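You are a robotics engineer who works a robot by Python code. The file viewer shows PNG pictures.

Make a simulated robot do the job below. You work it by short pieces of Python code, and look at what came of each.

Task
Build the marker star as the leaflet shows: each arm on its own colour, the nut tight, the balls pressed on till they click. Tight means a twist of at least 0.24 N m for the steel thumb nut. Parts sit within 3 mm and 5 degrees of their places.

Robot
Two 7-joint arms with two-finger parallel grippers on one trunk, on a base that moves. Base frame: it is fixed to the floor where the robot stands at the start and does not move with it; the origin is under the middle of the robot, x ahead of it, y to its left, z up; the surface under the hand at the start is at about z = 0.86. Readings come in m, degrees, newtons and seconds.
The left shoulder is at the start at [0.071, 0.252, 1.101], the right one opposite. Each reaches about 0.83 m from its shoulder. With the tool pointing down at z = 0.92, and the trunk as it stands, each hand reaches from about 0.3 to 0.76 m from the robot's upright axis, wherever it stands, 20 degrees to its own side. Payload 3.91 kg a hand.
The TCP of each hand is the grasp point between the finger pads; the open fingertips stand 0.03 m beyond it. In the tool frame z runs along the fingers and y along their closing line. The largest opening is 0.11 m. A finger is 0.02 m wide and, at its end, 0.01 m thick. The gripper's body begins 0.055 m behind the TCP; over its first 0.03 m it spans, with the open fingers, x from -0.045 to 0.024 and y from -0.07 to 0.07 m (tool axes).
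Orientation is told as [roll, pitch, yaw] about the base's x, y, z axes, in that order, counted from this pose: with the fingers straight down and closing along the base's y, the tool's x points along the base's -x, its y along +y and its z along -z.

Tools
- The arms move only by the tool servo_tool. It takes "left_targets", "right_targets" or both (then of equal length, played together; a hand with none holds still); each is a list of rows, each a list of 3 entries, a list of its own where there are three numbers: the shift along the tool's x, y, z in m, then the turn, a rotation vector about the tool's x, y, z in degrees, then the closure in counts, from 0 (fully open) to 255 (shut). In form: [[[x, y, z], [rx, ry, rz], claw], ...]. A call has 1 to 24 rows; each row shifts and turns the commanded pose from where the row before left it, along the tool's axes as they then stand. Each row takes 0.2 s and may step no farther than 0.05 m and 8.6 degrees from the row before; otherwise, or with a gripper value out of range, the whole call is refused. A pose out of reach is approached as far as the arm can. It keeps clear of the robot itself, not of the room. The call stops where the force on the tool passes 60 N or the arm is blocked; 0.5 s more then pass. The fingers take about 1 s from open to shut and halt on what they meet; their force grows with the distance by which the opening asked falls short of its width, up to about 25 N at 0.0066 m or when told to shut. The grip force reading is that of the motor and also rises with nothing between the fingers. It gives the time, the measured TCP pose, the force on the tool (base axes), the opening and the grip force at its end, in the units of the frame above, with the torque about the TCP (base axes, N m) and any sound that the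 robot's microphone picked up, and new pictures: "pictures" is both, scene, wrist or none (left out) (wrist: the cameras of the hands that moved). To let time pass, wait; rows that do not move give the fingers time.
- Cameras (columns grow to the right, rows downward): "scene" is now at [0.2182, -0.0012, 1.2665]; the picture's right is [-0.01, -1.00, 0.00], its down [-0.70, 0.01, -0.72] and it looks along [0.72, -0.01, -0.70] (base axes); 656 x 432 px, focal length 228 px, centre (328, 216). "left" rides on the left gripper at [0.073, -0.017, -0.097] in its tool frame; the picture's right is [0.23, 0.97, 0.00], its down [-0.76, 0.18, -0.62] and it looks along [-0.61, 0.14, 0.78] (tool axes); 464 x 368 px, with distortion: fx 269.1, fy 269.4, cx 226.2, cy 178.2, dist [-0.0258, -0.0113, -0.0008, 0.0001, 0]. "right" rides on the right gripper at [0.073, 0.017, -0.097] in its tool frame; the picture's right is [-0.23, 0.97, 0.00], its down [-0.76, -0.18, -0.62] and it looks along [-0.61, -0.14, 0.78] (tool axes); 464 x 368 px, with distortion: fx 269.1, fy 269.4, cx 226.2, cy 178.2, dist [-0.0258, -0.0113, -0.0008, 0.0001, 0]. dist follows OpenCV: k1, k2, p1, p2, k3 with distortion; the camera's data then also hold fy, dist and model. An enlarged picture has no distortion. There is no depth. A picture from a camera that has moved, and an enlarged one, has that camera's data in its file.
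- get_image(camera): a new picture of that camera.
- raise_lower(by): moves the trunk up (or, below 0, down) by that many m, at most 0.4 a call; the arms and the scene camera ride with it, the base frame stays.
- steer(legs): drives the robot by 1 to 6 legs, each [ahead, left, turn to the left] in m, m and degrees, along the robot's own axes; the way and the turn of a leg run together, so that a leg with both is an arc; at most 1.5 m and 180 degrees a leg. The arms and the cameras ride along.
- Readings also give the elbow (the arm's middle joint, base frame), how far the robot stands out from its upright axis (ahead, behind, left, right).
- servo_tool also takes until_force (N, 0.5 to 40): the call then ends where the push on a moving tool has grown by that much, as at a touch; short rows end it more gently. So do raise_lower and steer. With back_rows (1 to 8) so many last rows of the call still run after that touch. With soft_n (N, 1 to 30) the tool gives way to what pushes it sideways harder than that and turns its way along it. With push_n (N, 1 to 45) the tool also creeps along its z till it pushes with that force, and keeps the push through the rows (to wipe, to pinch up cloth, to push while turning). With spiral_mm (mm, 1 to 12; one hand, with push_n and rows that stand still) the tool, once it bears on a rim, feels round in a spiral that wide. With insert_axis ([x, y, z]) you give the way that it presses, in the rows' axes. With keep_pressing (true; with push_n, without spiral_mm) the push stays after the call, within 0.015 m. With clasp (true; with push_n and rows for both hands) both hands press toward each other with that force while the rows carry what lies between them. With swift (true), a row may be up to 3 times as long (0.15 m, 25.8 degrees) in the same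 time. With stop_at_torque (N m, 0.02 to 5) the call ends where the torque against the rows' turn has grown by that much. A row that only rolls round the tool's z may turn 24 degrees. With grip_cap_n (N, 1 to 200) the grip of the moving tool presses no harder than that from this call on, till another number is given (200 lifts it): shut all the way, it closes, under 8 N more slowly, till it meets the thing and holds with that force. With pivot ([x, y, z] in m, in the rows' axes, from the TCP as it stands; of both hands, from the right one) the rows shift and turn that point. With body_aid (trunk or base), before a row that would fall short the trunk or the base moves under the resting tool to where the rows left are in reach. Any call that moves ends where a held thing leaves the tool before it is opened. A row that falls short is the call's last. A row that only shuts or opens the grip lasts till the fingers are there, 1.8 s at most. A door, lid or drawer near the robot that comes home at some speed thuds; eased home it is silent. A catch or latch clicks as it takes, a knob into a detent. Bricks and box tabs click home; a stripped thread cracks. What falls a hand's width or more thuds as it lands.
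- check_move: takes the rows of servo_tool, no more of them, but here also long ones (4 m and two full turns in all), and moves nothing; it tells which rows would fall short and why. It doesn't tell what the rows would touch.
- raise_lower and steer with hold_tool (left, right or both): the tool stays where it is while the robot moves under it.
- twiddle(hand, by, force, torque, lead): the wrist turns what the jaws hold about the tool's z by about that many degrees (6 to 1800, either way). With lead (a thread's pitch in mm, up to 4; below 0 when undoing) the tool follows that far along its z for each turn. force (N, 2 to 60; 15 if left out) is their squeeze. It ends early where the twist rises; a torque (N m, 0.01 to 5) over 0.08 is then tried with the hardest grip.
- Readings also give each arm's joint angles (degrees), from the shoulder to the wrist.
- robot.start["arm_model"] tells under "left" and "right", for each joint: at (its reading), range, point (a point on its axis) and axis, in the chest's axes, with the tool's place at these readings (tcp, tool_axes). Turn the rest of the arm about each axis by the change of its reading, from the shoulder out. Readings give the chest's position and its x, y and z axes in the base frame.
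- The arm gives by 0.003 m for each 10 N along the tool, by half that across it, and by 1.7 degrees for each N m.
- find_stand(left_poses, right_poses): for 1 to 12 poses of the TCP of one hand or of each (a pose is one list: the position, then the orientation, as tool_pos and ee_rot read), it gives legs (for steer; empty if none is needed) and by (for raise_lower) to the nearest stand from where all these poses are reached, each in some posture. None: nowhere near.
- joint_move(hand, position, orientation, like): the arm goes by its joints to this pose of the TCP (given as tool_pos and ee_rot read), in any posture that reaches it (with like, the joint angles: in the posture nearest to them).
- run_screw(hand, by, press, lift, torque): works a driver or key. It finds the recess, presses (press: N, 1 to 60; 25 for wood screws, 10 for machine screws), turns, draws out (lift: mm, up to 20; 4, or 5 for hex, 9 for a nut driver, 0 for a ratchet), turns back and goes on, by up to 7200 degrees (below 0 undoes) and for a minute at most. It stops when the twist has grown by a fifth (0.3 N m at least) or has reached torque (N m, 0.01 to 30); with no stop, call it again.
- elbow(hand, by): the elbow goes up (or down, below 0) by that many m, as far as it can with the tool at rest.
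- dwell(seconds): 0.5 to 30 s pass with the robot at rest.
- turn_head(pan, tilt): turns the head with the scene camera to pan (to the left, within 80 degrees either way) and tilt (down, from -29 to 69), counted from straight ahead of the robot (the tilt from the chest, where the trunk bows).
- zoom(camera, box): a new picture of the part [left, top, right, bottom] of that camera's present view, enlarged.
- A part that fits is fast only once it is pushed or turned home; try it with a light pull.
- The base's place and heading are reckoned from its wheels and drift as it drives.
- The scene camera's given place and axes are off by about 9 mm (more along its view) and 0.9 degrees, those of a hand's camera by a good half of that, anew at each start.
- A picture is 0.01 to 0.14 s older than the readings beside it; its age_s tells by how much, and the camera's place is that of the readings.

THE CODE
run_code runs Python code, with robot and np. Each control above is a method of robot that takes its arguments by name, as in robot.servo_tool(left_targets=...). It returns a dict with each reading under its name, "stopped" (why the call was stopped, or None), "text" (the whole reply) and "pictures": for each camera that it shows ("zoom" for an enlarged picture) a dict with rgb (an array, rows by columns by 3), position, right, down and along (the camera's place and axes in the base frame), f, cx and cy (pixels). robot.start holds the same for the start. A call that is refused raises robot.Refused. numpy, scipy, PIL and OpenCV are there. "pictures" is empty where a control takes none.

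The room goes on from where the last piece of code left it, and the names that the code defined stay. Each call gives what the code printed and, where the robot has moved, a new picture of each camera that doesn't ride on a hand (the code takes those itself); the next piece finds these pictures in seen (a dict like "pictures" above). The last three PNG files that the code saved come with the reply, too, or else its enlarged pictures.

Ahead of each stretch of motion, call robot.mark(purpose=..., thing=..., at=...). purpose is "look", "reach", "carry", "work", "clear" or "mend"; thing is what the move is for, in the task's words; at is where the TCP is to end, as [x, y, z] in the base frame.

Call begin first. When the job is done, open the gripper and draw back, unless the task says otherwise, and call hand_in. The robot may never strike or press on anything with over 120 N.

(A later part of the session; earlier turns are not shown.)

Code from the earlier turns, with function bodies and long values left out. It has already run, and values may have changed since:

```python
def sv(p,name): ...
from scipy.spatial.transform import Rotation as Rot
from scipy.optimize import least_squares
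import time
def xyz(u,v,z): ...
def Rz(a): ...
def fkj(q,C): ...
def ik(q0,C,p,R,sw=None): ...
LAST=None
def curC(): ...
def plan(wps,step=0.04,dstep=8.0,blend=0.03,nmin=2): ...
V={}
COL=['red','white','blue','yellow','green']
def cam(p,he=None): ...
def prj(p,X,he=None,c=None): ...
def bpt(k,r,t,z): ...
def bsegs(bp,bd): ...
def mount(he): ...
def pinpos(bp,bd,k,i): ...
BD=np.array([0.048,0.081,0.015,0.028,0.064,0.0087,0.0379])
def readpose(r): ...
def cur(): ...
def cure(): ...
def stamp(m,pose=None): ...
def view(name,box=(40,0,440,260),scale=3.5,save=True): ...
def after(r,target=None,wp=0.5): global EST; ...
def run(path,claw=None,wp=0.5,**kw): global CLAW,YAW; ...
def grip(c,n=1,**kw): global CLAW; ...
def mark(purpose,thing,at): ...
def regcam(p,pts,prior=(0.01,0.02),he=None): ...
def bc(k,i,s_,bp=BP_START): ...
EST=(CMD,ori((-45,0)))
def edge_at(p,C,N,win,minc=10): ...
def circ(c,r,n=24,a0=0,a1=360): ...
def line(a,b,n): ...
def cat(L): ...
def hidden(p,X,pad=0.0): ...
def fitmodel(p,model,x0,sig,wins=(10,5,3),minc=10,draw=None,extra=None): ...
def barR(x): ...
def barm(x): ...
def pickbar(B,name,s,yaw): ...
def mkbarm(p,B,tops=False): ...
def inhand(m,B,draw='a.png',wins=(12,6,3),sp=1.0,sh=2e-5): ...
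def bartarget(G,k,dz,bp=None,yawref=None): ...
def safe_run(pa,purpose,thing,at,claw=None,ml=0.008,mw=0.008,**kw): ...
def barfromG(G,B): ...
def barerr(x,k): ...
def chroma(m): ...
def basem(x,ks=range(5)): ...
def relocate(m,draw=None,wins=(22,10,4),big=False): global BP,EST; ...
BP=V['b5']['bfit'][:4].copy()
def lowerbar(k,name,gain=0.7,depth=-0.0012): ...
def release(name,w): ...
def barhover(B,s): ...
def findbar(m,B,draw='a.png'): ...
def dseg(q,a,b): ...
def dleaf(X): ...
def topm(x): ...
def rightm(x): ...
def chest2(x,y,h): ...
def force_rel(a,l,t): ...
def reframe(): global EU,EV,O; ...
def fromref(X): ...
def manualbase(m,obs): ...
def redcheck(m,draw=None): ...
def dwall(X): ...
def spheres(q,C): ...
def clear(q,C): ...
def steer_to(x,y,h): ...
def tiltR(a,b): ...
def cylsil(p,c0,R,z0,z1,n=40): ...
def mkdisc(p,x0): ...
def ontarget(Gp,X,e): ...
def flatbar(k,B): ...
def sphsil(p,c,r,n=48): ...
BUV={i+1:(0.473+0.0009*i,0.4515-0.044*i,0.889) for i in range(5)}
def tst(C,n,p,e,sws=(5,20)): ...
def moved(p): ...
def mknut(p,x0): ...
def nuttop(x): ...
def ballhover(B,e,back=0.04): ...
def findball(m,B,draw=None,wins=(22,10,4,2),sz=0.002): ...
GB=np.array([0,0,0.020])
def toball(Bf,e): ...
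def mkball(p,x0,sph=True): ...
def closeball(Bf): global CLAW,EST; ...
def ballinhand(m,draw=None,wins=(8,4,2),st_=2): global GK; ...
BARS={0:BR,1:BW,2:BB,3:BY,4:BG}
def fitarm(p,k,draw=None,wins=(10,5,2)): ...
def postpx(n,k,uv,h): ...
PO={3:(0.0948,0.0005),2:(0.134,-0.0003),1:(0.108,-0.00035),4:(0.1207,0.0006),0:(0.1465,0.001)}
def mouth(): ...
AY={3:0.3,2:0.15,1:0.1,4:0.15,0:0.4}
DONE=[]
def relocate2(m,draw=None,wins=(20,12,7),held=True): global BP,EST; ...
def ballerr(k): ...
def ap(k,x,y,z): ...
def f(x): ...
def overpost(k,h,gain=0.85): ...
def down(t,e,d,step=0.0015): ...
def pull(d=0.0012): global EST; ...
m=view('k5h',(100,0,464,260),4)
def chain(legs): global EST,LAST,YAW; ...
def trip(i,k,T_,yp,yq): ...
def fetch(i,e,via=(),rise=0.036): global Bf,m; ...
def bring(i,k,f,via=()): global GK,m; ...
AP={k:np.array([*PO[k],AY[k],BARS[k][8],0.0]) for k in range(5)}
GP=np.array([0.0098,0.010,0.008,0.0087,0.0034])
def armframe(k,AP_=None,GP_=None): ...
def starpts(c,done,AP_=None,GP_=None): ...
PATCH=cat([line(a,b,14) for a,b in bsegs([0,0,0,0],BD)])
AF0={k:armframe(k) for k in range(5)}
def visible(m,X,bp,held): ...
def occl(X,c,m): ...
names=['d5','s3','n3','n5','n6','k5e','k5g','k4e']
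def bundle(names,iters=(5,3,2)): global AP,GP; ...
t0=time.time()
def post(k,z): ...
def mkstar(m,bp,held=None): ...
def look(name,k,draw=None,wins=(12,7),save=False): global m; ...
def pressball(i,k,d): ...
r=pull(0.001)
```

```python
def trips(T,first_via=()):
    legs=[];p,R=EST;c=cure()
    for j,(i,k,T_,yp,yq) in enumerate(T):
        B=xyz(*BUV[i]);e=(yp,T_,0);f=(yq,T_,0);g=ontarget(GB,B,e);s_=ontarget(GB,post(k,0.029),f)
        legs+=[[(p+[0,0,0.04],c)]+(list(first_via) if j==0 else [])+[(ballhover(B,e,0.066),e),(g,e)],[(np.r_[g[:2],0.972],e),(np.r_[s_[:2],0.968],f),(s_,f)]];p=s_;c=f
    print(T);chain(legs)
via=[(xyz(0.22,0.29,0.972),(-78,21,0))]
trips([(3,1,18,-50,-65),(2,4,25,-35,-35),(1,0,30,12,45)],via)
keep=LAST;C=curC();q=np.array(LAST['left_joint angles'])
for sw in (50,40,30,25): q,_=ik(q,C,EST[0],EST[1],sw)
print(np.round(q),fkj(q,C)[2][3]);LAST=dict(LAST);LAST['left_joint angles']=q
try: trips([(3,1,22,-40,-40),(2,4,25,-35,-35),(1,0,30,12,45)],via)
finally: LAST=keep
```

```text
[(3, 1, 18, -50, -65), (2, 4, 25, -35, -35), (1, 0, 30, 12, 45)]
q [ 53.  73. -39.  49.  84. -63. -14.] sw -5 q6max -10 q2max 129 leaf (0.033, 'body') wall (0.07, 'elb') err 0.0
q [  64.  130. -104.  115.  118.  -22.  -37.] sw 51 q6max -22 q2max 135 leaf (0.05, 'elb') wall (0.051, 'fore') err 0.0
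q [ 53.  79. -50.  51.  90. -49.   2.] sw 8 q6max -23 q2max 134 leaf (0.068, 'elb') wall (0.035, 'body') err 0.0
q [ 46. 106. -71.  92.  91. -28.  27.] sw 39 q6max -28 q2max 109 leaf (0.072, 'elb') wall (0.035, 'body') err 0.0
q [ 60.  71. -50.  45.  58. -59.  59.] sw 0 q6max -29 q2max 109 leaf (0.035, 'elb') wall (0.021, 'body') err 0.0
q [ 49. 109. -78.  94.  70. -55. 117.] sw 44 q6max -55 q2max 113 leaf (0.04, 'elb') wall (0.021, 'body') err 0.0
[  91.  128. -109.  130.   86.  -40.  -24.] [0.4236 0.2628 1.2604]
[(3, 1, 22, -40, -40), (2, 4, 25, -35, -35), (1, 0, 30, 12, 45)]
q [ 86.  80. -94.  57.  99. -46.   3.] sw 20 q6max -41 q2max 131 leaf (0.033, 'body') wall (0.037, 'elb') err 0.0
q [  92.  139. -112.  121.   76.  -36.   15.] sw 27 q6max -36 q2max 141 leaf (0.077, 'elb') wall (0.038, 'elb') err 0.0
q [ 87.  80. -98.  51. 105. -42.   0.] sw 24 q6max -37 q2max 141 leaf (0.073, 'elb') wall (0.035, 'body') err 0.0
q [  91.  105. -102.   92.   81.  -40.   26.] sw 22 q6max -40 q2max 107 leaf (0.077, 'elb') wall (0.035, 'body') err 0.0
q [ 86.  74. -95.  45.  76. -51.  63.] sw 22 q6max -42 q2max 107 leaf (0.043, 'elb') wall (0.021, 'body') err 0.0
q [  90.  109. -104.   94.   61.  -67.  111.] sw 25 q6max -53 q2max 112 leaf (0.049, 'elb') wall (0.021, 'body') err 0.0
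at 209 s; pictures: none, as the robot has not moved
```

```python
fetch(3,(-50,18,0),via=via)
```

```text
sim rows 15 leaf (0.033, 'body') wall (0.07, 'elb') err 0.0 q [ 51.  79. -38.  56.  87. -65. -10.] sw -1
t 212.4 stop None pos [0.8421, -0.1697, 0.941] uv [0.4586 0.363 ] rot [-0.2, -17.8, -50.0] F [0.3, 0.4, 0.6] T [0.0, 0.02, 0.0] w 0.0311 gf 0.1
   q [46.6, 77.2, -30.9, 56.1, 84.2, -66.5, -10.3] elbow uv [0.096 0.318 1.155] {"left joints allow a turn about the tool's z of": [160.0, -180.0]}
   read-target mm [-0.4 -0.7 -1.2] deg [-0.08  0.32 -0.11]
   EST [ 0.8421 -0.1691  0.9414] [-50.01  17.93  -0.15] clear ((0.068, 'elb'), (0.073, 'body')) sw -5 chest z 1.2276
fit [0.85423, -0.18305, 0.88929] 
  sd [0.0001, 7e-05, 0.00012] in 71 / 71 / 72 med 0.22
ball off mm [ 0.7871 -1.0734  0.5939]
sim rows 5 leaf (0.043, 'elb') wall (0.073, 'body') err 0.0 q [ 50.  71. -32.  48.  80. -65. -14.] sw -9
t 213.6 stop None pos [0.8508, -0.1776, 0.9076] uv [0.4703 0.3637] rot [-0.3, -18.0, -50.2] F [-0.7, 0.3, -0.1] T [-0.03, 0.04, -0.01] w 0.0311 gf 0.0
   q [50.4, 71.2, -31.6, 48.0, 80.4, -65.4, -14.8] elbow uv [0.115 0.292 1.135] {"left joints allow a turn about the tool's z of": [150.0, -190.0]}
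   read-target mm [ 0.6  0.9 -0.2] deg [-0.18  0.22 -0.33]
   EST [ 0.8503 -0.1776  0.9081] [-50.12  18.    -0.15] clear ((0.042, 'elb'), (0.072, 'body')) sw -10 chest z 1.2275
fit [0.85368, -0.18367, 0.88859] 
  sd [6e-05, 5e-05, 6e-05] in 69 / 71 / 72 med 0.31
in tool [-0.4318 -1.2716 20.6482]
at 214 s; pictures: scene, a.png
```

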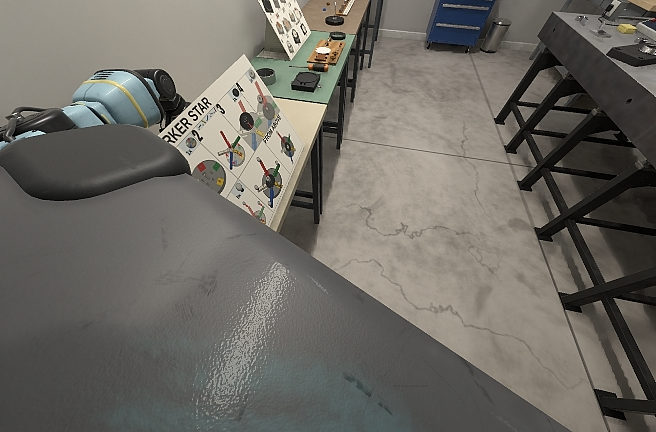

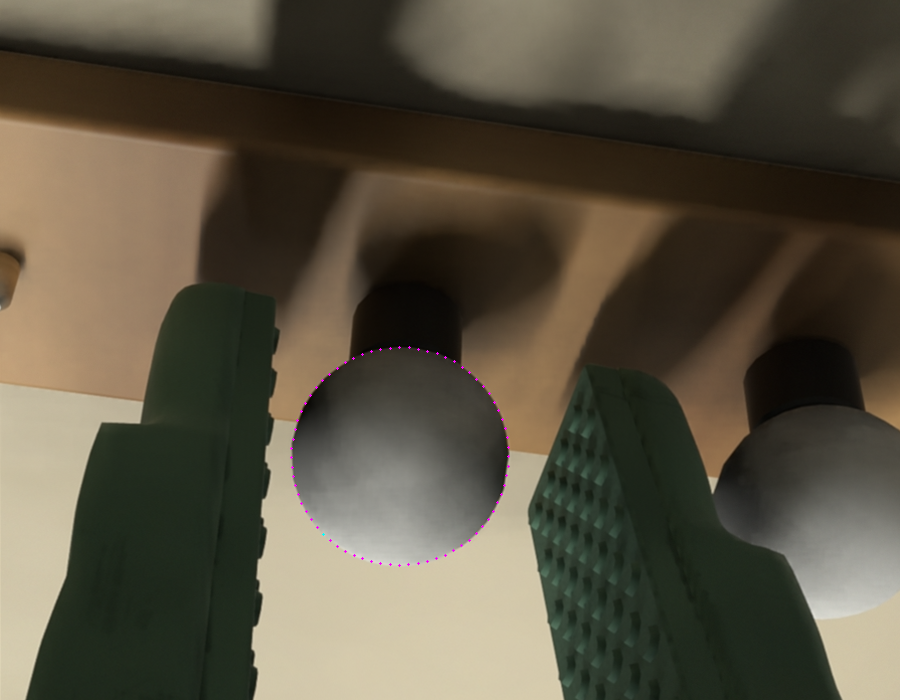

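```python
d=bring(3,1,(-65,18,0))
```

```text
t 214.5 stop None pos [0.8502, -0.1778, 0.9084] uv [0.47   0.3631] rot [-0.2, -18.0, -50.2] F [-0.2, 0.1, -0.5] T [0.02, -0.01, 0.01] w 0.0202 gf 25.1
   q [50.4, 71.2, -31.6, 48.3, 80.4, -65.4, -14.5] elbow uv [0.117 0.295 1.135] {'left_mean force': [0.33, 0.09, -0.29], 'right_mean force': [-0.33, -0.23, 0.48], "left joints allow a turn about the tool's z of": [160.0, -190.0]}
   read-target mm [0.1 1.1 0.2] deg [-0.07  0.06 -0.12]
   EST [ 0.8495 -0.178   0.9082] [-50.15  18.    -0.18] clear ((0.042, 'elb'), (0.074, 'body')) sw -10 chest z 1.2275
sim rows 20 leaf (0.044, 'elb') wall (0.053, 'body') err 0.0 q [  62.  132. -102.  115.  122.  -22.  -40.] sw 52
t 219.0 stop None pos [0.6128, 0.0704, 0.9381] uv [0.1266 0.3676] rot [0.1, -18.0, -64.8] F [-0.5, 0.4, -0.4] T [-0.01, 0.01, -0.02] w 0.0202 gf 25.5
   q [58.4, 131.4, -100.6, 115.7, 126.0, -20.1, -42.7] elbow uv [-0.11   0.341  1.362] {"left joints allow a turn about the tool's z of": [140.0, -240.0]}
   read-target mm [0.1 0.3 0.5] deg [ 0.06 -0.08  0.25]
   EST [0.6122 0.0707 0.9377] [-64.89  17.99   0.05] clear ((0.14, 'body'), (0.053, 'body')) sw 54 chest z 1.2278
fit [0.61478, 0.06525, 0.91852, -0.42147, -0.76083, 0.00596, 0.01895] 
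  sd [0.00012, 0.00012, 0.00014, 0.16293, 0.19346, 1e-05, 1e-05] in 79 / 80 / 116 med 0.23
ball in tool [ 0.1539 -0.0026 20.1328] axis: fwd tilt 17.3 side -0.5
fit [0.61469, 0.06533, 0.91862, -0.42525, -0.8702, 0.00596, 0.01895] 
  sd [0.00012, 0.00012, 0.00015, 0.16052, 0.19521, 1e-05, 1e-05] in 79 / 79 / 116 med 0.25
ball in tool [ 0.2196 -0.0502 20.0074] axis: fwd tilt 17.2 side -0.6
fit [0.66613, -0.03095, 0.87625, 45.81365, -0.11281, 0.04606] 
  sd [2e-05, 2e-05, 2e-05, 0.01071, 0.01438, 0.01159] in 194 / 255 / 485 med 0.43
fit [0.66613, -0.03087, 0.87627, 45.83155, -0.14028, 0.05273] 
  sd [2e-05, 3e-05, 2e-05, 0.01087, 0.01578, 0.01219] in 243 / 274 / 484 med 0.27
base change [ 0.29  0.89 -0.85 -0.16]
mouth - seat mm (fwd,left,up) [-0.3  -0.74 14.  ] axis lean [-0.6 -0.7]
at 219 s; pictures: scene, a.png
```

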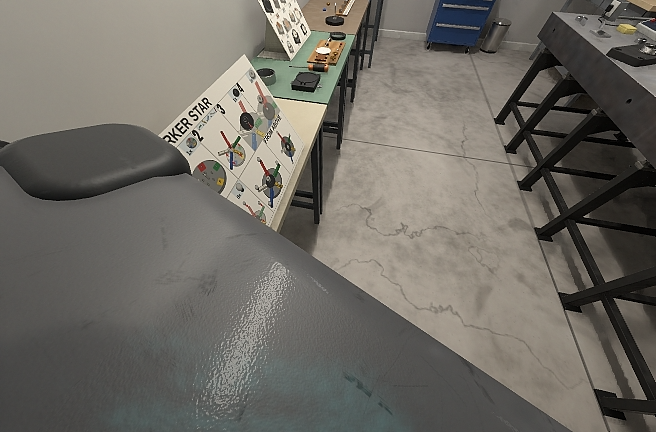

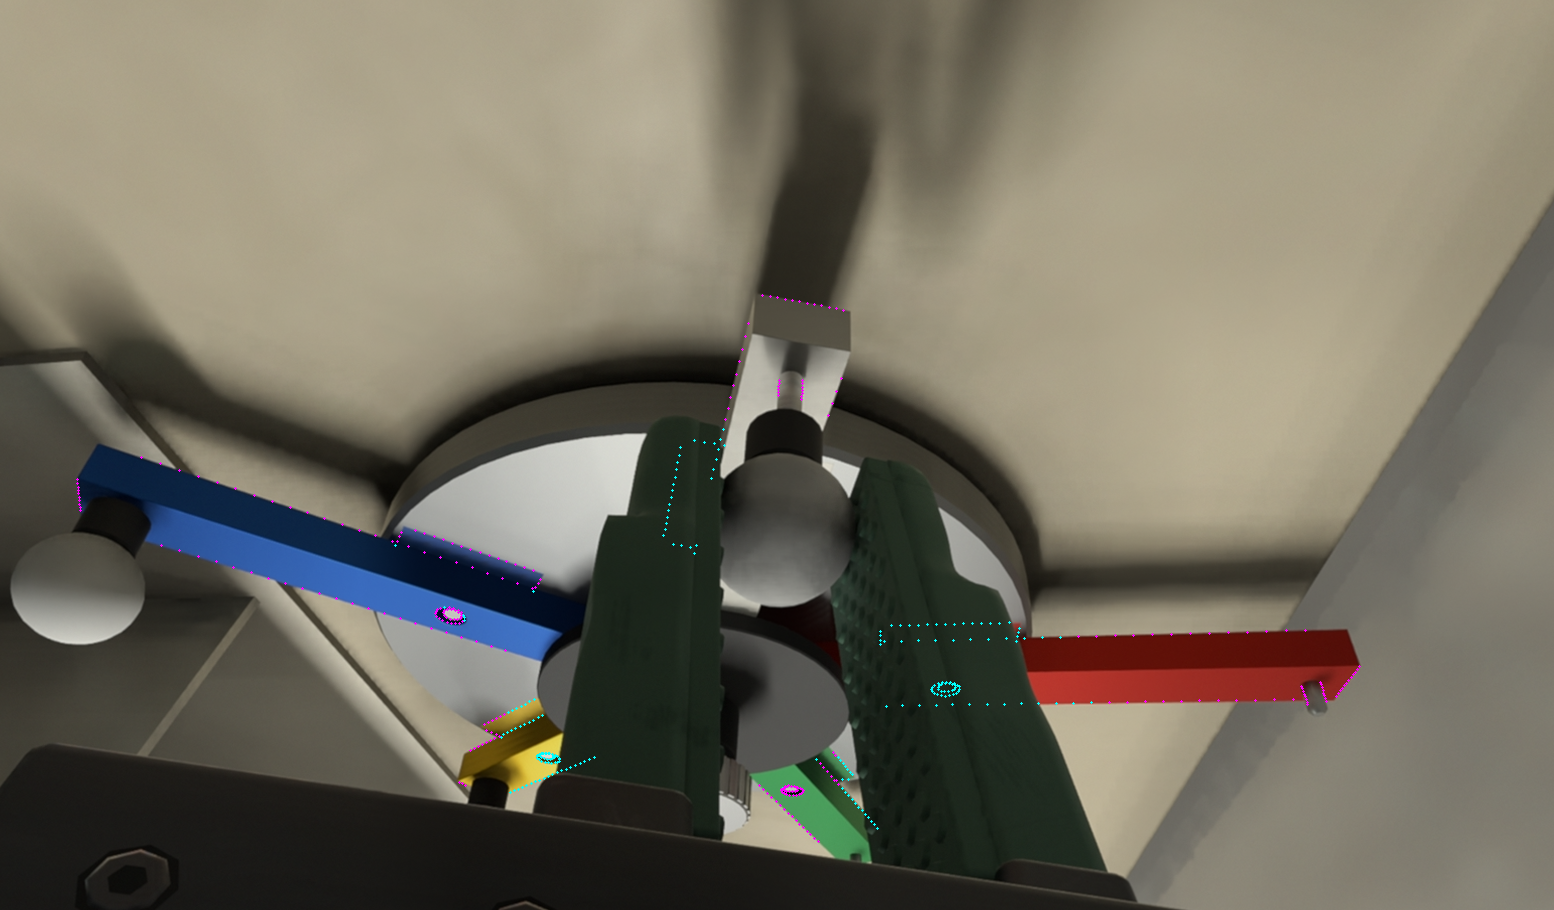

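```python
r=pressball(3,1,d)
```

```text
t 219.7 stop None pos [0.6123, 0.0702, 0.933] uv [0.1264 0.3671] rot [0.1, -18.0, -64.8] F [-0.2, 0.3, -0.6] T [0.0, 0.01, -0.01] w 0.0202 gf 25.1
   q [58.5, 130.8, -101.0, 115.4, 125.8, -19.6, -42.5] elbow uv [-0.112  0.345  1.363] {"left joints allow a turn about the tool's z of": [140.0, -240.0]}
   read-target mm [-0.8 -0.4 -0.5] deg [-0.11  0.03  0.07]
   EST [0.6127 0.0707 0.9338] [-64.91  17.9    0.15] clear ((0.141, 'body'), (0.053, 'body')) sw 55 chest z 1.2278
fit [0.66625, -0.02997, 0.87607, 45.79399, -0.03352, -0.00051] 
  sd [2e-05, 2e-05, 2e-05, 0.01276, 0.01449, 0.01213] in 181 / 245 / 467 med 0.46
fit [0.66624, -0.02991, 0.87607, 45.84483, -0.02939, -0.0085] 
  sd [2e-05, 3e-05, 2e-05, 0.01192, 0.01595, 0.01236] in 230 / 260 / 468 med 0.28
base change [ 0.04  0.84 -0.06  0.01]
mouth - seat mm (fwd,left,up) [ 0.68 -0.7  10.17] axis lean [-0.6 -0.7]
t 221.7 stop stopped in row 8 (left hand): the force on the tool changed by as much as was asked; the commanded pose now lies on the row's line, as far along as the tool got pos [0.6135, 0.0695, 0.9251] uv [0.1277 0.3674] rot [0.0, -18.0, -64.7] F [1.8, 0.1, -0.8] T [-0.02, 0.05, 0.04] w 0.0202 gf 25.1
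   q [58.9, 129.4, -102.2, 114.6, 125.5, -18.7, -42.5] elbow uv [-0.106  0.347  1.355] {"left joints allow a turn about the tool's z of": [140.0, -240.0], 'heard': 'snap', 'stopped in row 8 (left hand)': "the force on the tool changed by as much as was asked; the commanded pose now lies on the row's line, as far along as the tool got"}
   read-target mm [-0.2 -1.5  3.7] deg [-0.13  0.08  0.13]
   EST [0.6127 0.0698 0.9248] [-64.74  17.96   0.02] clear ((0.147, 'body'), (0.053, 'body')) sw 55 chest z 1.2278
fit [0.66593, -0.03143, 0.87671, 45.91595, -0.10089, -0.03792] 
  sd [2e-05, 2e-05, 2e-05, 0.01337, 0.01468, 0.01174] in 170 / 232 / 438 med 0.47
fit [0.66594, -0.03133, 0.87673, 45.95242, -0.1329, -0.0391] 
  sd [2e-05, 3e-05, 2e-05, 0.01597, 0.01639, 0.01322] in 202 / 242 / 443 med 0.3
base change [-0.32 -1.34  0.46  0.11]
mouth - seat mm (fwd,left,up) [ 0.43 -0.04  0.71] axis lean [-0.6 -0.6]
fit [0.6154, 0.06413, 0.90538, 0.37544, -0.35462, 0.00597, 0.01895] 
  sd [0.00011, 0.00011, 0.00013, 0.1689, 0.19395, 1e-05, 1e-05] in 73 / 75 / 116 med 0.18
ball in tool [ 0.0146  0.0098 20.4283] axis: fwd tilt 18.0 side -0.4
mouth - seat mm (fwd,left,up) [ 0.49 -0.02  0.37] axis lean [ 0.2 -0.5]
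at 222 s; pictures: scene, v_k3g.png
```

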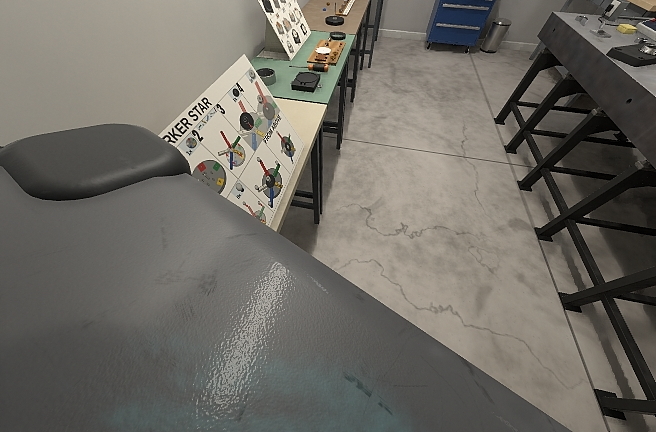

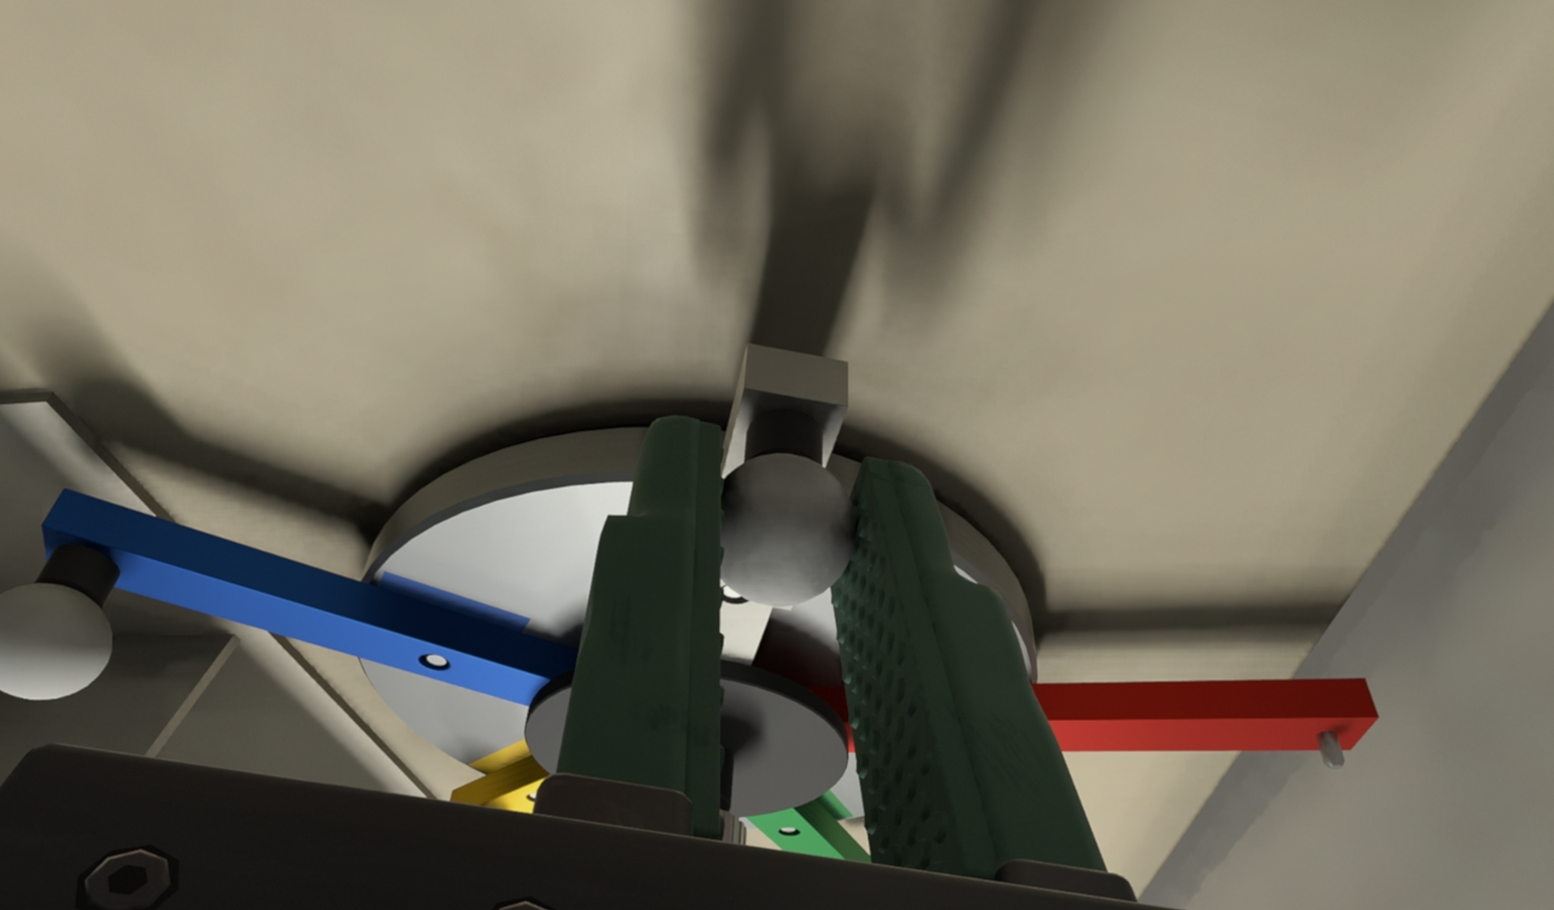

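```python
r=pull(0.001)
print(r['left_mean force'])
if r['left_mean force'][2]<-1.2:
    release("ball",0.0315); DONE.append(1)
print(DONE)
```

```text
t 222.8 stop None pos [0.6134, 0.0695, 0.9252] uv [0.1277 0.3674] rot [0.0, -18.0, -64.7] F [1.7, -2.2, -4.3] T [-0.01, 0.01, 0.02] w 0.0202 gf 25.1
   q [58.8, 129.5, -102.2, 114.8, 125.5, -18.6, -42.5] elbow uv [-0.103  0.348  1.356] {'left_mean force': [1.83, -0.93, -5.17], 'right_mean force': [0.06, 0.3, -0.14], "left joints allow a turn about the tool's z of": [140.0, -240.0]}
   read-target mm [-0.1 -0.  -0.9] deg [-0.14 -0.05  0.  ]
   EST [0.6127 0.0698 0.9256] [-64.75  17.87   0.03] clear ((0.146, 'body'), (0.053, 'body')) sw 55 chest z 1.2279
[1.83, -0.93, -5.17]
t 223.8 stop None pos [0.6132, 0.0705, 0.9249] uv [0.1268 0.3679] rot [0.0, -18.0, -64.7] F [-0.1, 0.6, 0.2] T [-0.04, -0.01, 0.01] w 0.0312 gf 0.0
   q [59.1, 129.5, -102.5, 114.7, 125.5, -18.7, -42.7] elbow uv [-0.106  0.345  1.36 ] {'left_mean force': [0.05, 0.02, -0.47], 'right_mean force': [0.07, -0.19, 0.18], "left joints allow a turn about the tool's z of": [140.0, -240.0]}
   read-target mm [-0.5  0.7 -0.7] deg [-0.15 -0.    0.04]
   EST [0.6125 0.07   0.9253] [-64.72  17.92   0.01] clear ((0.147, 'body'), (0.053, 'body')) sw 55 chest z 1.2268
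[3, 2, 1]
at 224 s; pictures: scene
```

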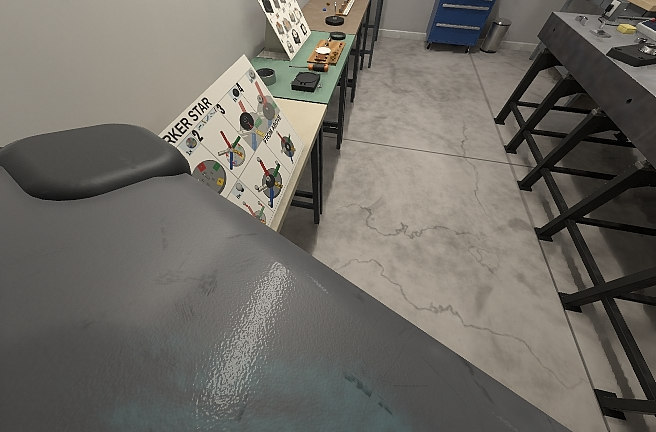

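```python
trips([(2,4,25,-35,-35),(1,0,30,12,45)])
m=view('w3',(0,0,464,368),2.5,save=True)
```

```text
[(2, 4, 25, -35, -35), (1, 0, 30, 12, 45)]
q [ 43.  76. -33.  51.  83. -53.   1.] sw 0 q6max -20 q2max 134 leaf (0.065, 'elb') wall (0.035, 'body') err 0.0
q [ 33. 107. -62.  92.  96. -24.  27.] sw 45 q6max -24 q2max 111 leaf (0.068, 'elb') wall (0.035, 'body') err 0.0
q [ 54.  69. -37.  45.  51. -62.  57.] sw -9 q6max -25 q2max 111 leaf (0.031, 'elb') wall (0.021, 'body') err 0.0
q [ 38. 110. -72.  94.  73. -51. 119.] sw 49 q6max -51 q2max 114 leaf (0.035, 'elb') wall (0.021, 'body') err 0.0
at 224 s; pictures: v_w3.png
```

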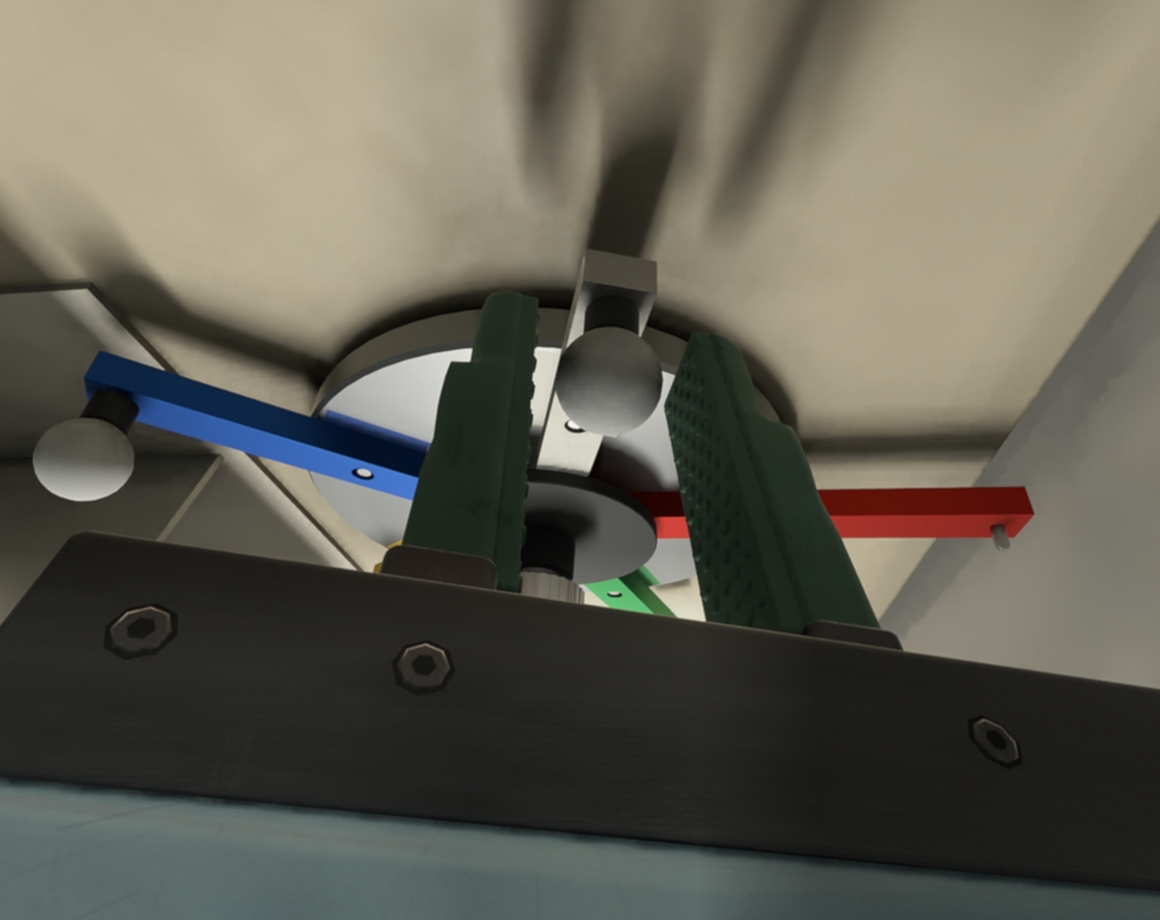

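```python
fetch(2,(-35,25,0))
```

```text
sim rows 15 leaf (0.097, 'elb') wall (0.038, 'body') err 0.0 q [ 36.  84. -32.  60.  88. -52.   7.] sw 8
t 227.3 stop None pos [0.8652, -0.1357, 0.9436] uv [0.4505 0.4033] rot [0.1, -25.2, -35.4] F [0.3, -0.2, -1.0] T [0.02, -0.02, 0.0] w 0.0312 gf 0.0
   q [24.5, 82.1, -16.0, 60.8, 84.1, -54.5, 6.1] elbow uv [0.072 0.336 1.175] {"left joints allow a turn about the tool's z of": [180.0, -170.0]}
   read-target mm [0.2 1.2 3.9] deg [-0.04 -0.23 -0.36]
   EST [ 0.8651 -0.1355  0.9433] [-35.41  25.21   0.11] clear ((0.097, 'elb'), (0.037, 'body')) sw 3 chest z 1.2259
fit [0.88481, -0.15094, 0.88948] 
  sd [0.00011, 5e-05, 0.0001] in 71 / 71 / 72 med 0.22
ball off mm [ 0.5216 -0.6394  0.7841]
sim rows 5 leaf (0.061, 'elb') wall (0.035, 'body') err 0.0 q [ 37.  73. -19.  51.  76. -57.   0.] sw -9
t 228.5 stop None pos [0.8753, -0.1473, 0.9047] uv [0.4659 0.4024] rot [0.1, -25.1, -34.9] F [0.0, -1.0, -0.2] T [-0.04, 0.01, 0.01] w 0.0312 gf 0.0
   q [35.5, 73.1, -18.6, 52.1, 75.6, -56.2, 1.6] elbow uv [0.092 0.308 1.128] {"left joints allow a turn about the tool's z of": [170.0, -230.0]}
   read-target mm [-2.1 -0.6 -2.1] deg [-0.06 -0.17  0.13]
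   EST [ 0.8767 -0.1463  0.9064] [-34.95  25.09   0.03] clear ((0.064, 'elb'), (0.037, 'body')) sw -8 chest z 1.2258
fit [0.88605, -0.15103, 0.88952] 
  sd [9e-05, 4e-05, 6e-05] in 65 / 69 / 72 med 0.45
in tool [-2.287   1.4492 19.6682]
at 229 s; pictures: scene, a.png
```

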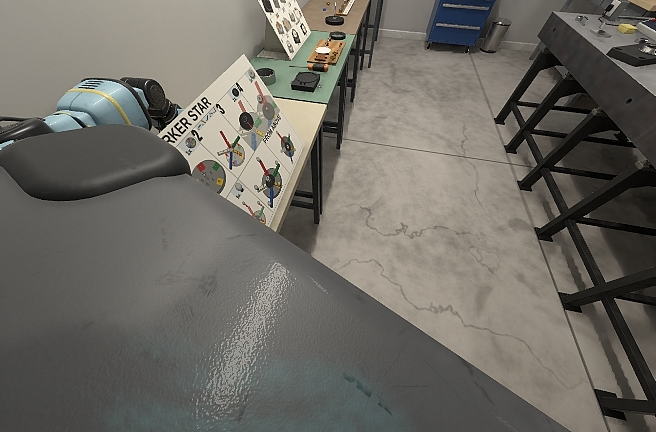

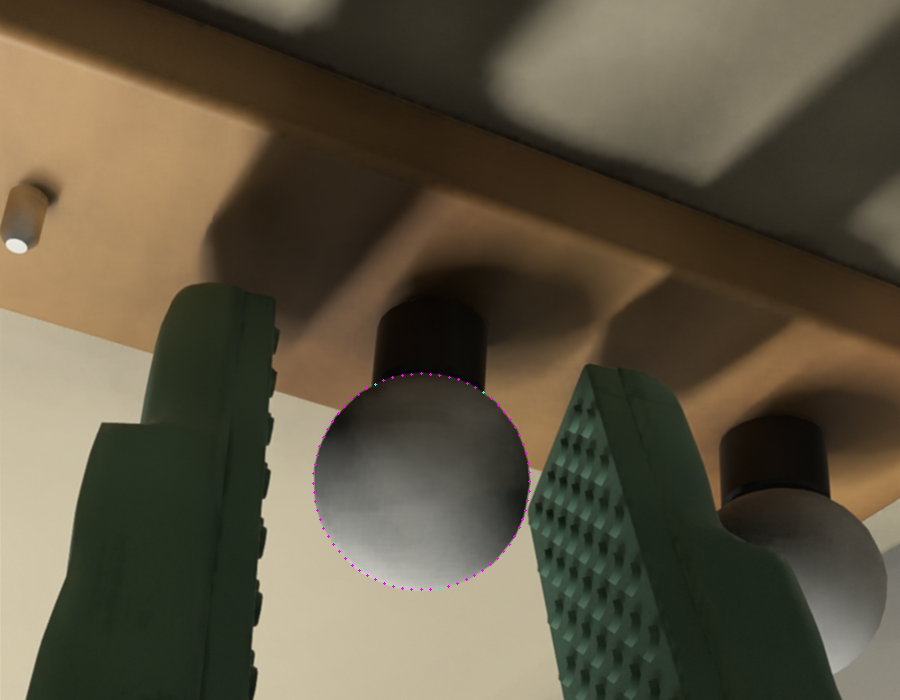

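```python
d=bring(2,4,(-35,25,0))
```

```text
t 229.4 stop None pos [0.8777, -0.1461, 0.9073] uv [0.4667 0.4049] rot [0.2, -25.3, -34.9] F [-1.0, 0.0, -0.3] T [0.01, -0.01, 0.02] w 0.02 gf 24.8
   q [36.6, 72.7, -18.8, 51.2, 75.2, -56.6, 0.9] elbow uv [0.097 0.308 1.132] {'left_mean force': [-0.1, -0.3, -0.06], 'right_mean force': [-0.14, 0.17, 0.05], "left joints allow a turn about the tool's z of": [170.0, -220.0]}
   read-target mm [-1.  -0.7  0.1] deg [-0.02 -0.22  0.08]
   EST [ 0.8781 -0.1461  0.907 ] [-34.94  25.15   0.07] clear ((0.062, 'elb'), (0.036, 'body')) sw -9 chest z 1.2258
sim rows 12 leaf (0.062, 'elb') wall (0.035, 'body') err 0.0 q [ 25. 111. -57.  93. 102. -21.  24.] sw 50
t 232.3 stop None pos [0.7695, -0.0791, 0.9324] uv [0.3431 0.3747] rot [0.0, -24.8, -34.7] F [0.6, -0.2, -0.3] T [0.02, 0.05, -0.01] w 0.02 gf 25.1
   q [15.6, 112.4, -52.6, 92.5, 108.6, -16.8, 21.3] elbow uv [0.053 0.328 1.326] {"left joints allow a turn about the tool's z of": [200.0, -190.0]}
   read-target mm [ 0.8 -0.4 -2.4] deg [0.02 0.07 0.24]
   EST [ 0.768  -0.079   0.9338] [-34.87  24.96  -0.01] clear ((0.118, 'body'), (0.063, 'body')) sw 55 chest z 1.228
fit [0.77427, -0.08355, 0.91628, -0.18427, -1.11082, 0.00596, 0.01895] 
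  sd [0.00016, 6e-05, 0.00011, 0.14405, 0.24856, 1e-05, 1e-05] in 75 / 79 / 116 med 0.19
ball in tool [ 0.3725 -0.1859 19.1319] axis: fwd tilt 23.9 side -0.5
fit [0.77422, -0.08354, 0.91631, -0.16295, -1.19742, 0.00596, 0.01895] 
  sd [0.00016, 6e-05, 0.0001, 0.14156, 0.24641, 1e-05, 1e-05] in 76 / 79 / 116 med 0.19
ball in tool [ 0.4028 -0.2112 19.0831] axis: fwd tilt 23.9 side -0.6
fit [0.6662, -0.02948, 0.87654, 45.90094, -0.01796, -0.01708] 
  sd [7e-05, 4e-05, 0.00011, 0.02748, 0.02887, 0.02896] in 68 / 70 / 398 med 0.27
fit [0.66642, -0.02953, 0.87594, 45.90086, -0.00691, -0.27759] 
  sd [0.0001, 5e-05, 0.00023, 0.03627, 0.10607, 0.08359] in 66 / 73 / 402 med 0.26
base change [ 0.23  1.7  -0.03 -0.05]
mouth - seat mm (fwd,left,up) [-0.12 -1.53 11.19] axis lean [-0.8 -0.4]
at 232 s; pictures: scene, a.png
```

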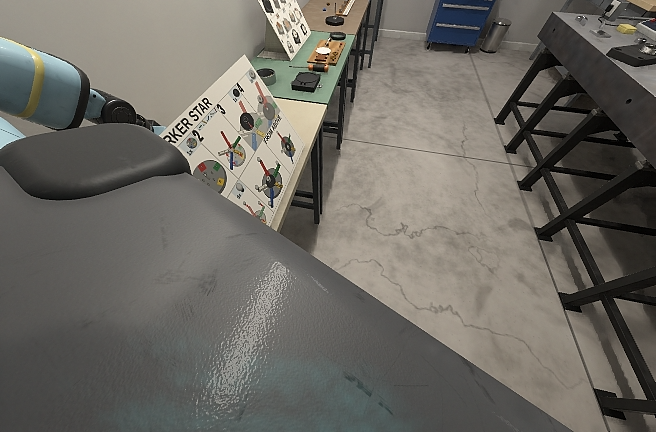

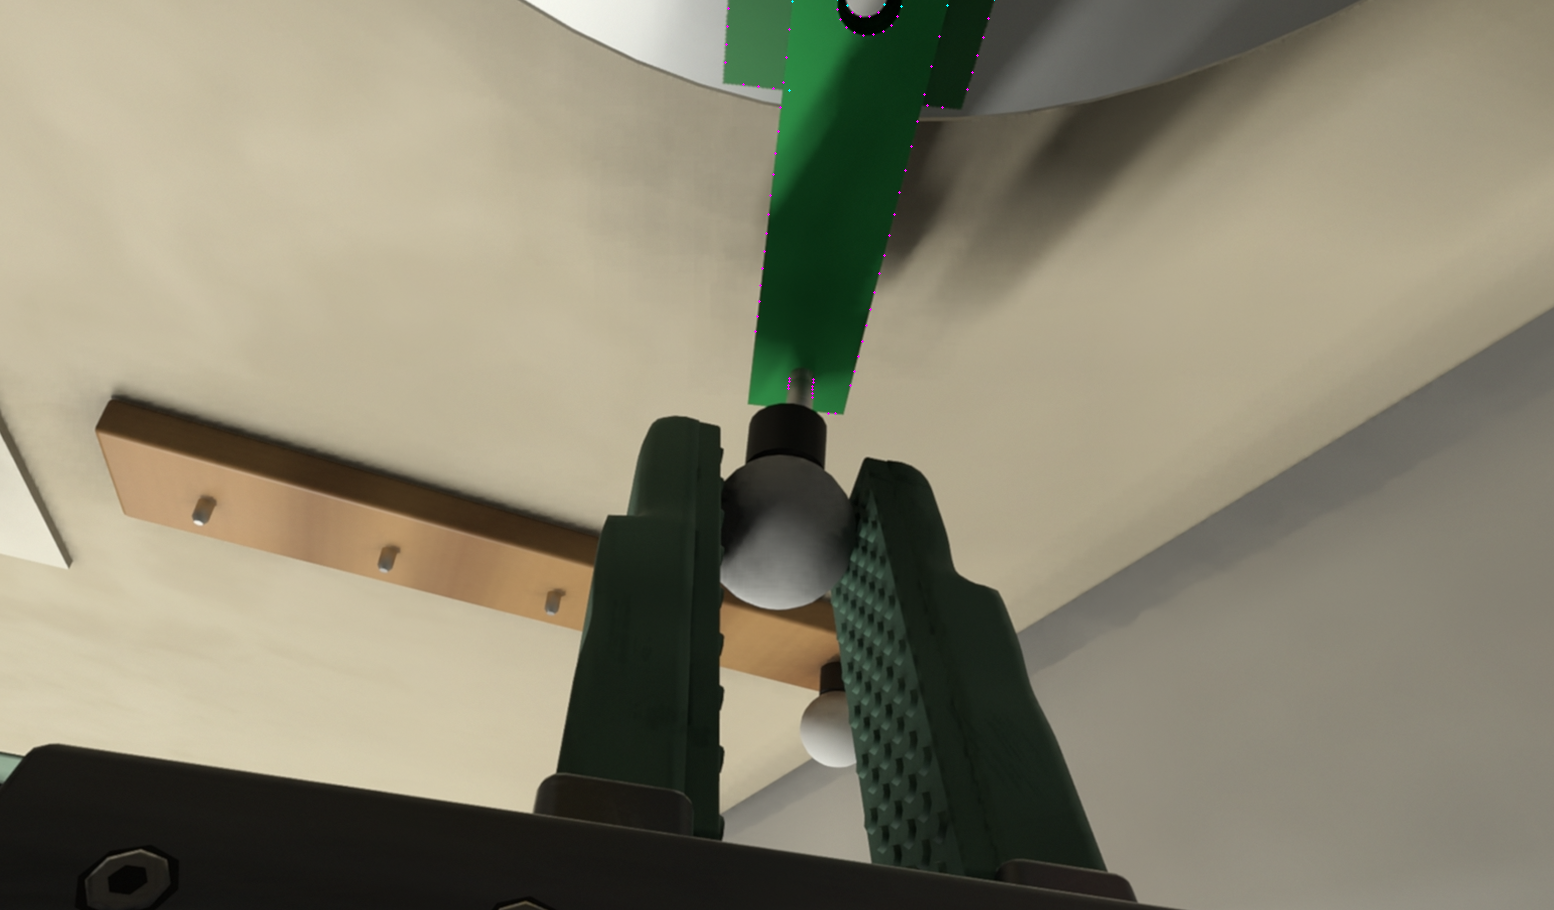

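```python
r=pressball(2,4,d)
```

```text
t 232.8 stop None pos [0.7692, -0.0794, 0.9333] uv [0.3431 0.3742] rot [-0.1, -25.0, -34.7] F [0.3, -0.6, -0.3] T [-0.02, 0.01, -0.01] w 0.02 gf 25.1
   q [16.0, 112.3, -52.9, 92.4, 108.9, -16.9, 20.9] elbow uv [0.05  0.328 1.326] {"left joints allow a turn about the tool's z of": [200.0, -190.0]}
   read-target mm [ 0.2 -1.2  0.7] deg [-0.07 -0.24  0.08]
   EST [ 0.7688 -0.0782  0.9329] [-34.79  24.78  -0.17] clear ((0.118, 'body'), (0.062, 'body')) sw 55 chest z 1.228
fit [0.6662, -0.02975, 0.87578, 45.89554, -0.00827, -0.00092] 
  sd [6e-05, 4e-05, 0.00011, 0.02809, 0.02883, 0.02865] in 65 / 69 / 399 med 0.26
fit [0.66625, -0.02976, 0.87564, 45.88815, -0.04557, -0.03193] 
  sd [0.0001, 5e-05, 0.00024, 0.03541, 0.10985, 0.10759] in 70 / 73 / 400 med 0.26
base change [ 0.08 -0.19 -0.7  -0.01]
mouth - seat mm (fwd,left,up) [-0.05 -0.31 11.02] axis lean [-0.8 -0.4]
t 235.7 stop stopped in row 10 (left hand): the force on the tool changed by as much as was asked; the commanded pose now lies on the row's line, as far along as the tool got pos [0.7682, -0.0779, 0.923] uv [0.3413 0.3746] rot [-0.1, -25.0, -34.7] F [-1.0, -0.3, 0.3] T [0.02, -0.04, 0.0] w 0.02 gf 25.0
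   q [14.5, 111.1, -52.3, 91.8, 107.3, -15.9, 22.2] elbow uv [0.057 0.328 1.32 ] {"left joints allow a turn about the tool's z of": [200.0, -190.0], 'heard': 'snap', 'stopped in row 10 (left hand)': "the force on the tool changed by as much as was asked; the commanded pose now lies on the row's line, as far along as the tool got"}
   read-target mm [-0.8 -0.6  4.2] deg [-0.1  -0.26  0.11]
   EST [ 0.7682 -0.0787  0.9236] [-34.73  25.    -0.08] clear ((0.114, 'body'), (0.062, 'body')) sw 55 chest z 1.228
fit [0.66549, -0.03067, 0.8768, 45.95094, -0.02151, -0.00791] 
  sd [5e-05, 3e-05, 9e-05, 0.02457, 0.02827, 0.02879] in 85 / 90 / 389 med 0.22
fit [0.66565, -0.03079, 0.87646, 46.00399, -0.12462, -0.03032] 
  sd [7e-05, 4e-05, 0.00018, 0.03276, 0.08788, 0.10158] in 92 / 93 / 389 med 0.3
base change [-0.59 -0.98  0.88  0.12]
mouth - seat mm (fwd,left,up) [-0.25 -0.05  0.8 ] axis lean [-1.  -0.6]
fit [0.7746, -0.08335, 0.9059, 0.17387, -0.80691, 0.00596, 0.01895] 
  sd [0.00016, 6e-05, 0.00011, 0.15229, 0.254, 1e-05, 1e-05] in 75 / 78 / 116 med 0.22
ball in tool [ 0.2489 -0.1745 19.3505] axis: fwd tilt 24.3 side -0.6
mouth - seat mm (fwd,left,up) [-0.15 -0.    0.62] axis lean [-0.6 -0.6]
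at 236 s; pictures: scene, v_k2g.png
```

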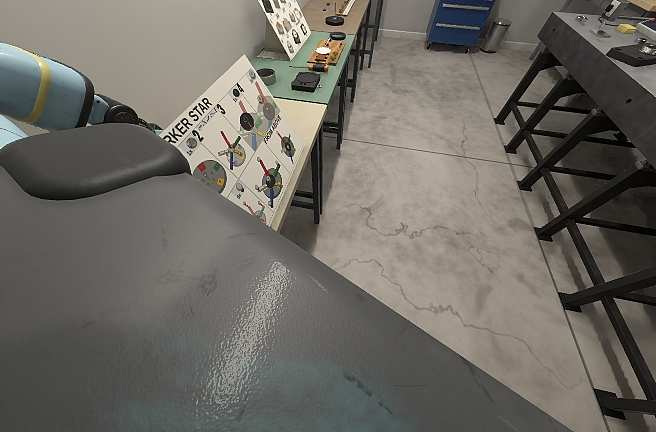

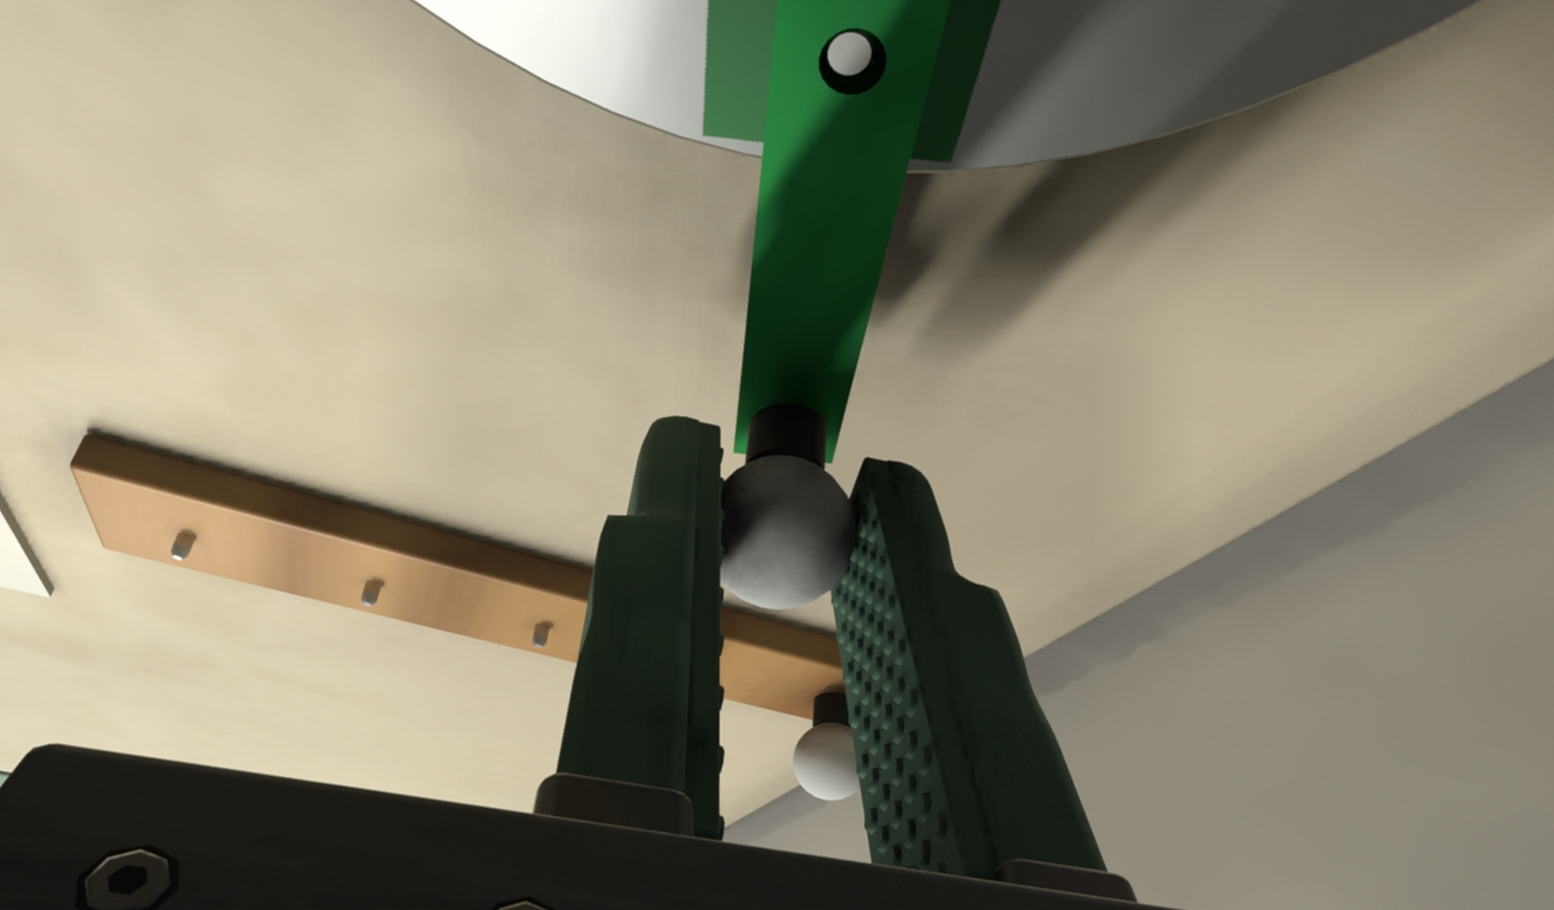

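```python
r=pull(0.001)
print(r['left_mean force'])
if r['left_mean force'][2]<-1.2:
    release("ball",0.0315); DONE.append(4)
print(DONE)
trips([(1,0,30,12,45)])
```

```text
t 236.7 stop None pos [0.7682, -0.0779, 0.923] uv [0.3413 0.3746] rot [-0.1, -25.0, -34.7] F [-0.9, -0.4, 0.7] T [-0.04, -0.01, -0.03] w 0.02 gf 25.2
   q [14.5, 111.1, -52.3, 91.7, 107.4, -16.0, 22.1] elbow uv [0.057 0.328 1.32 ] {'left_mean force': [-0.29, 0.4, -0.16], 'right_mean force': [-0.12, -0.15, -0.19], "left joints allow a turn about the tool's z of": [200.0, -190.0]}
   read-target mm [ 0.  0. -1.] deg [-0.12 -0.    0.  ]
   EST [ 0.7682 -0.0787  0.9243] [-34.75  24.92  -0.02] clear ((0.115, 'body'), (0.061, 'body')) sw 55 chest z 1.228
[-0.29, 0.4, -0.16]
[3, 2, 1]
[(1, 0, 30, 12, 45)]
q [-61. 119.   6.  45. 126. -32.  58.] sw 72 q6max -16 q2max 122 leaf (0.049, 'elb') wall (0.021, 'body') err 0.0
q [-33. 133. -51.  94. 122.  -8. 109.] sw 107 q6max -8 q2max 134 leaf (0.057, 'elb') wall (0.021, 'body') err 0.0
at 237 s; pictures: scene
```

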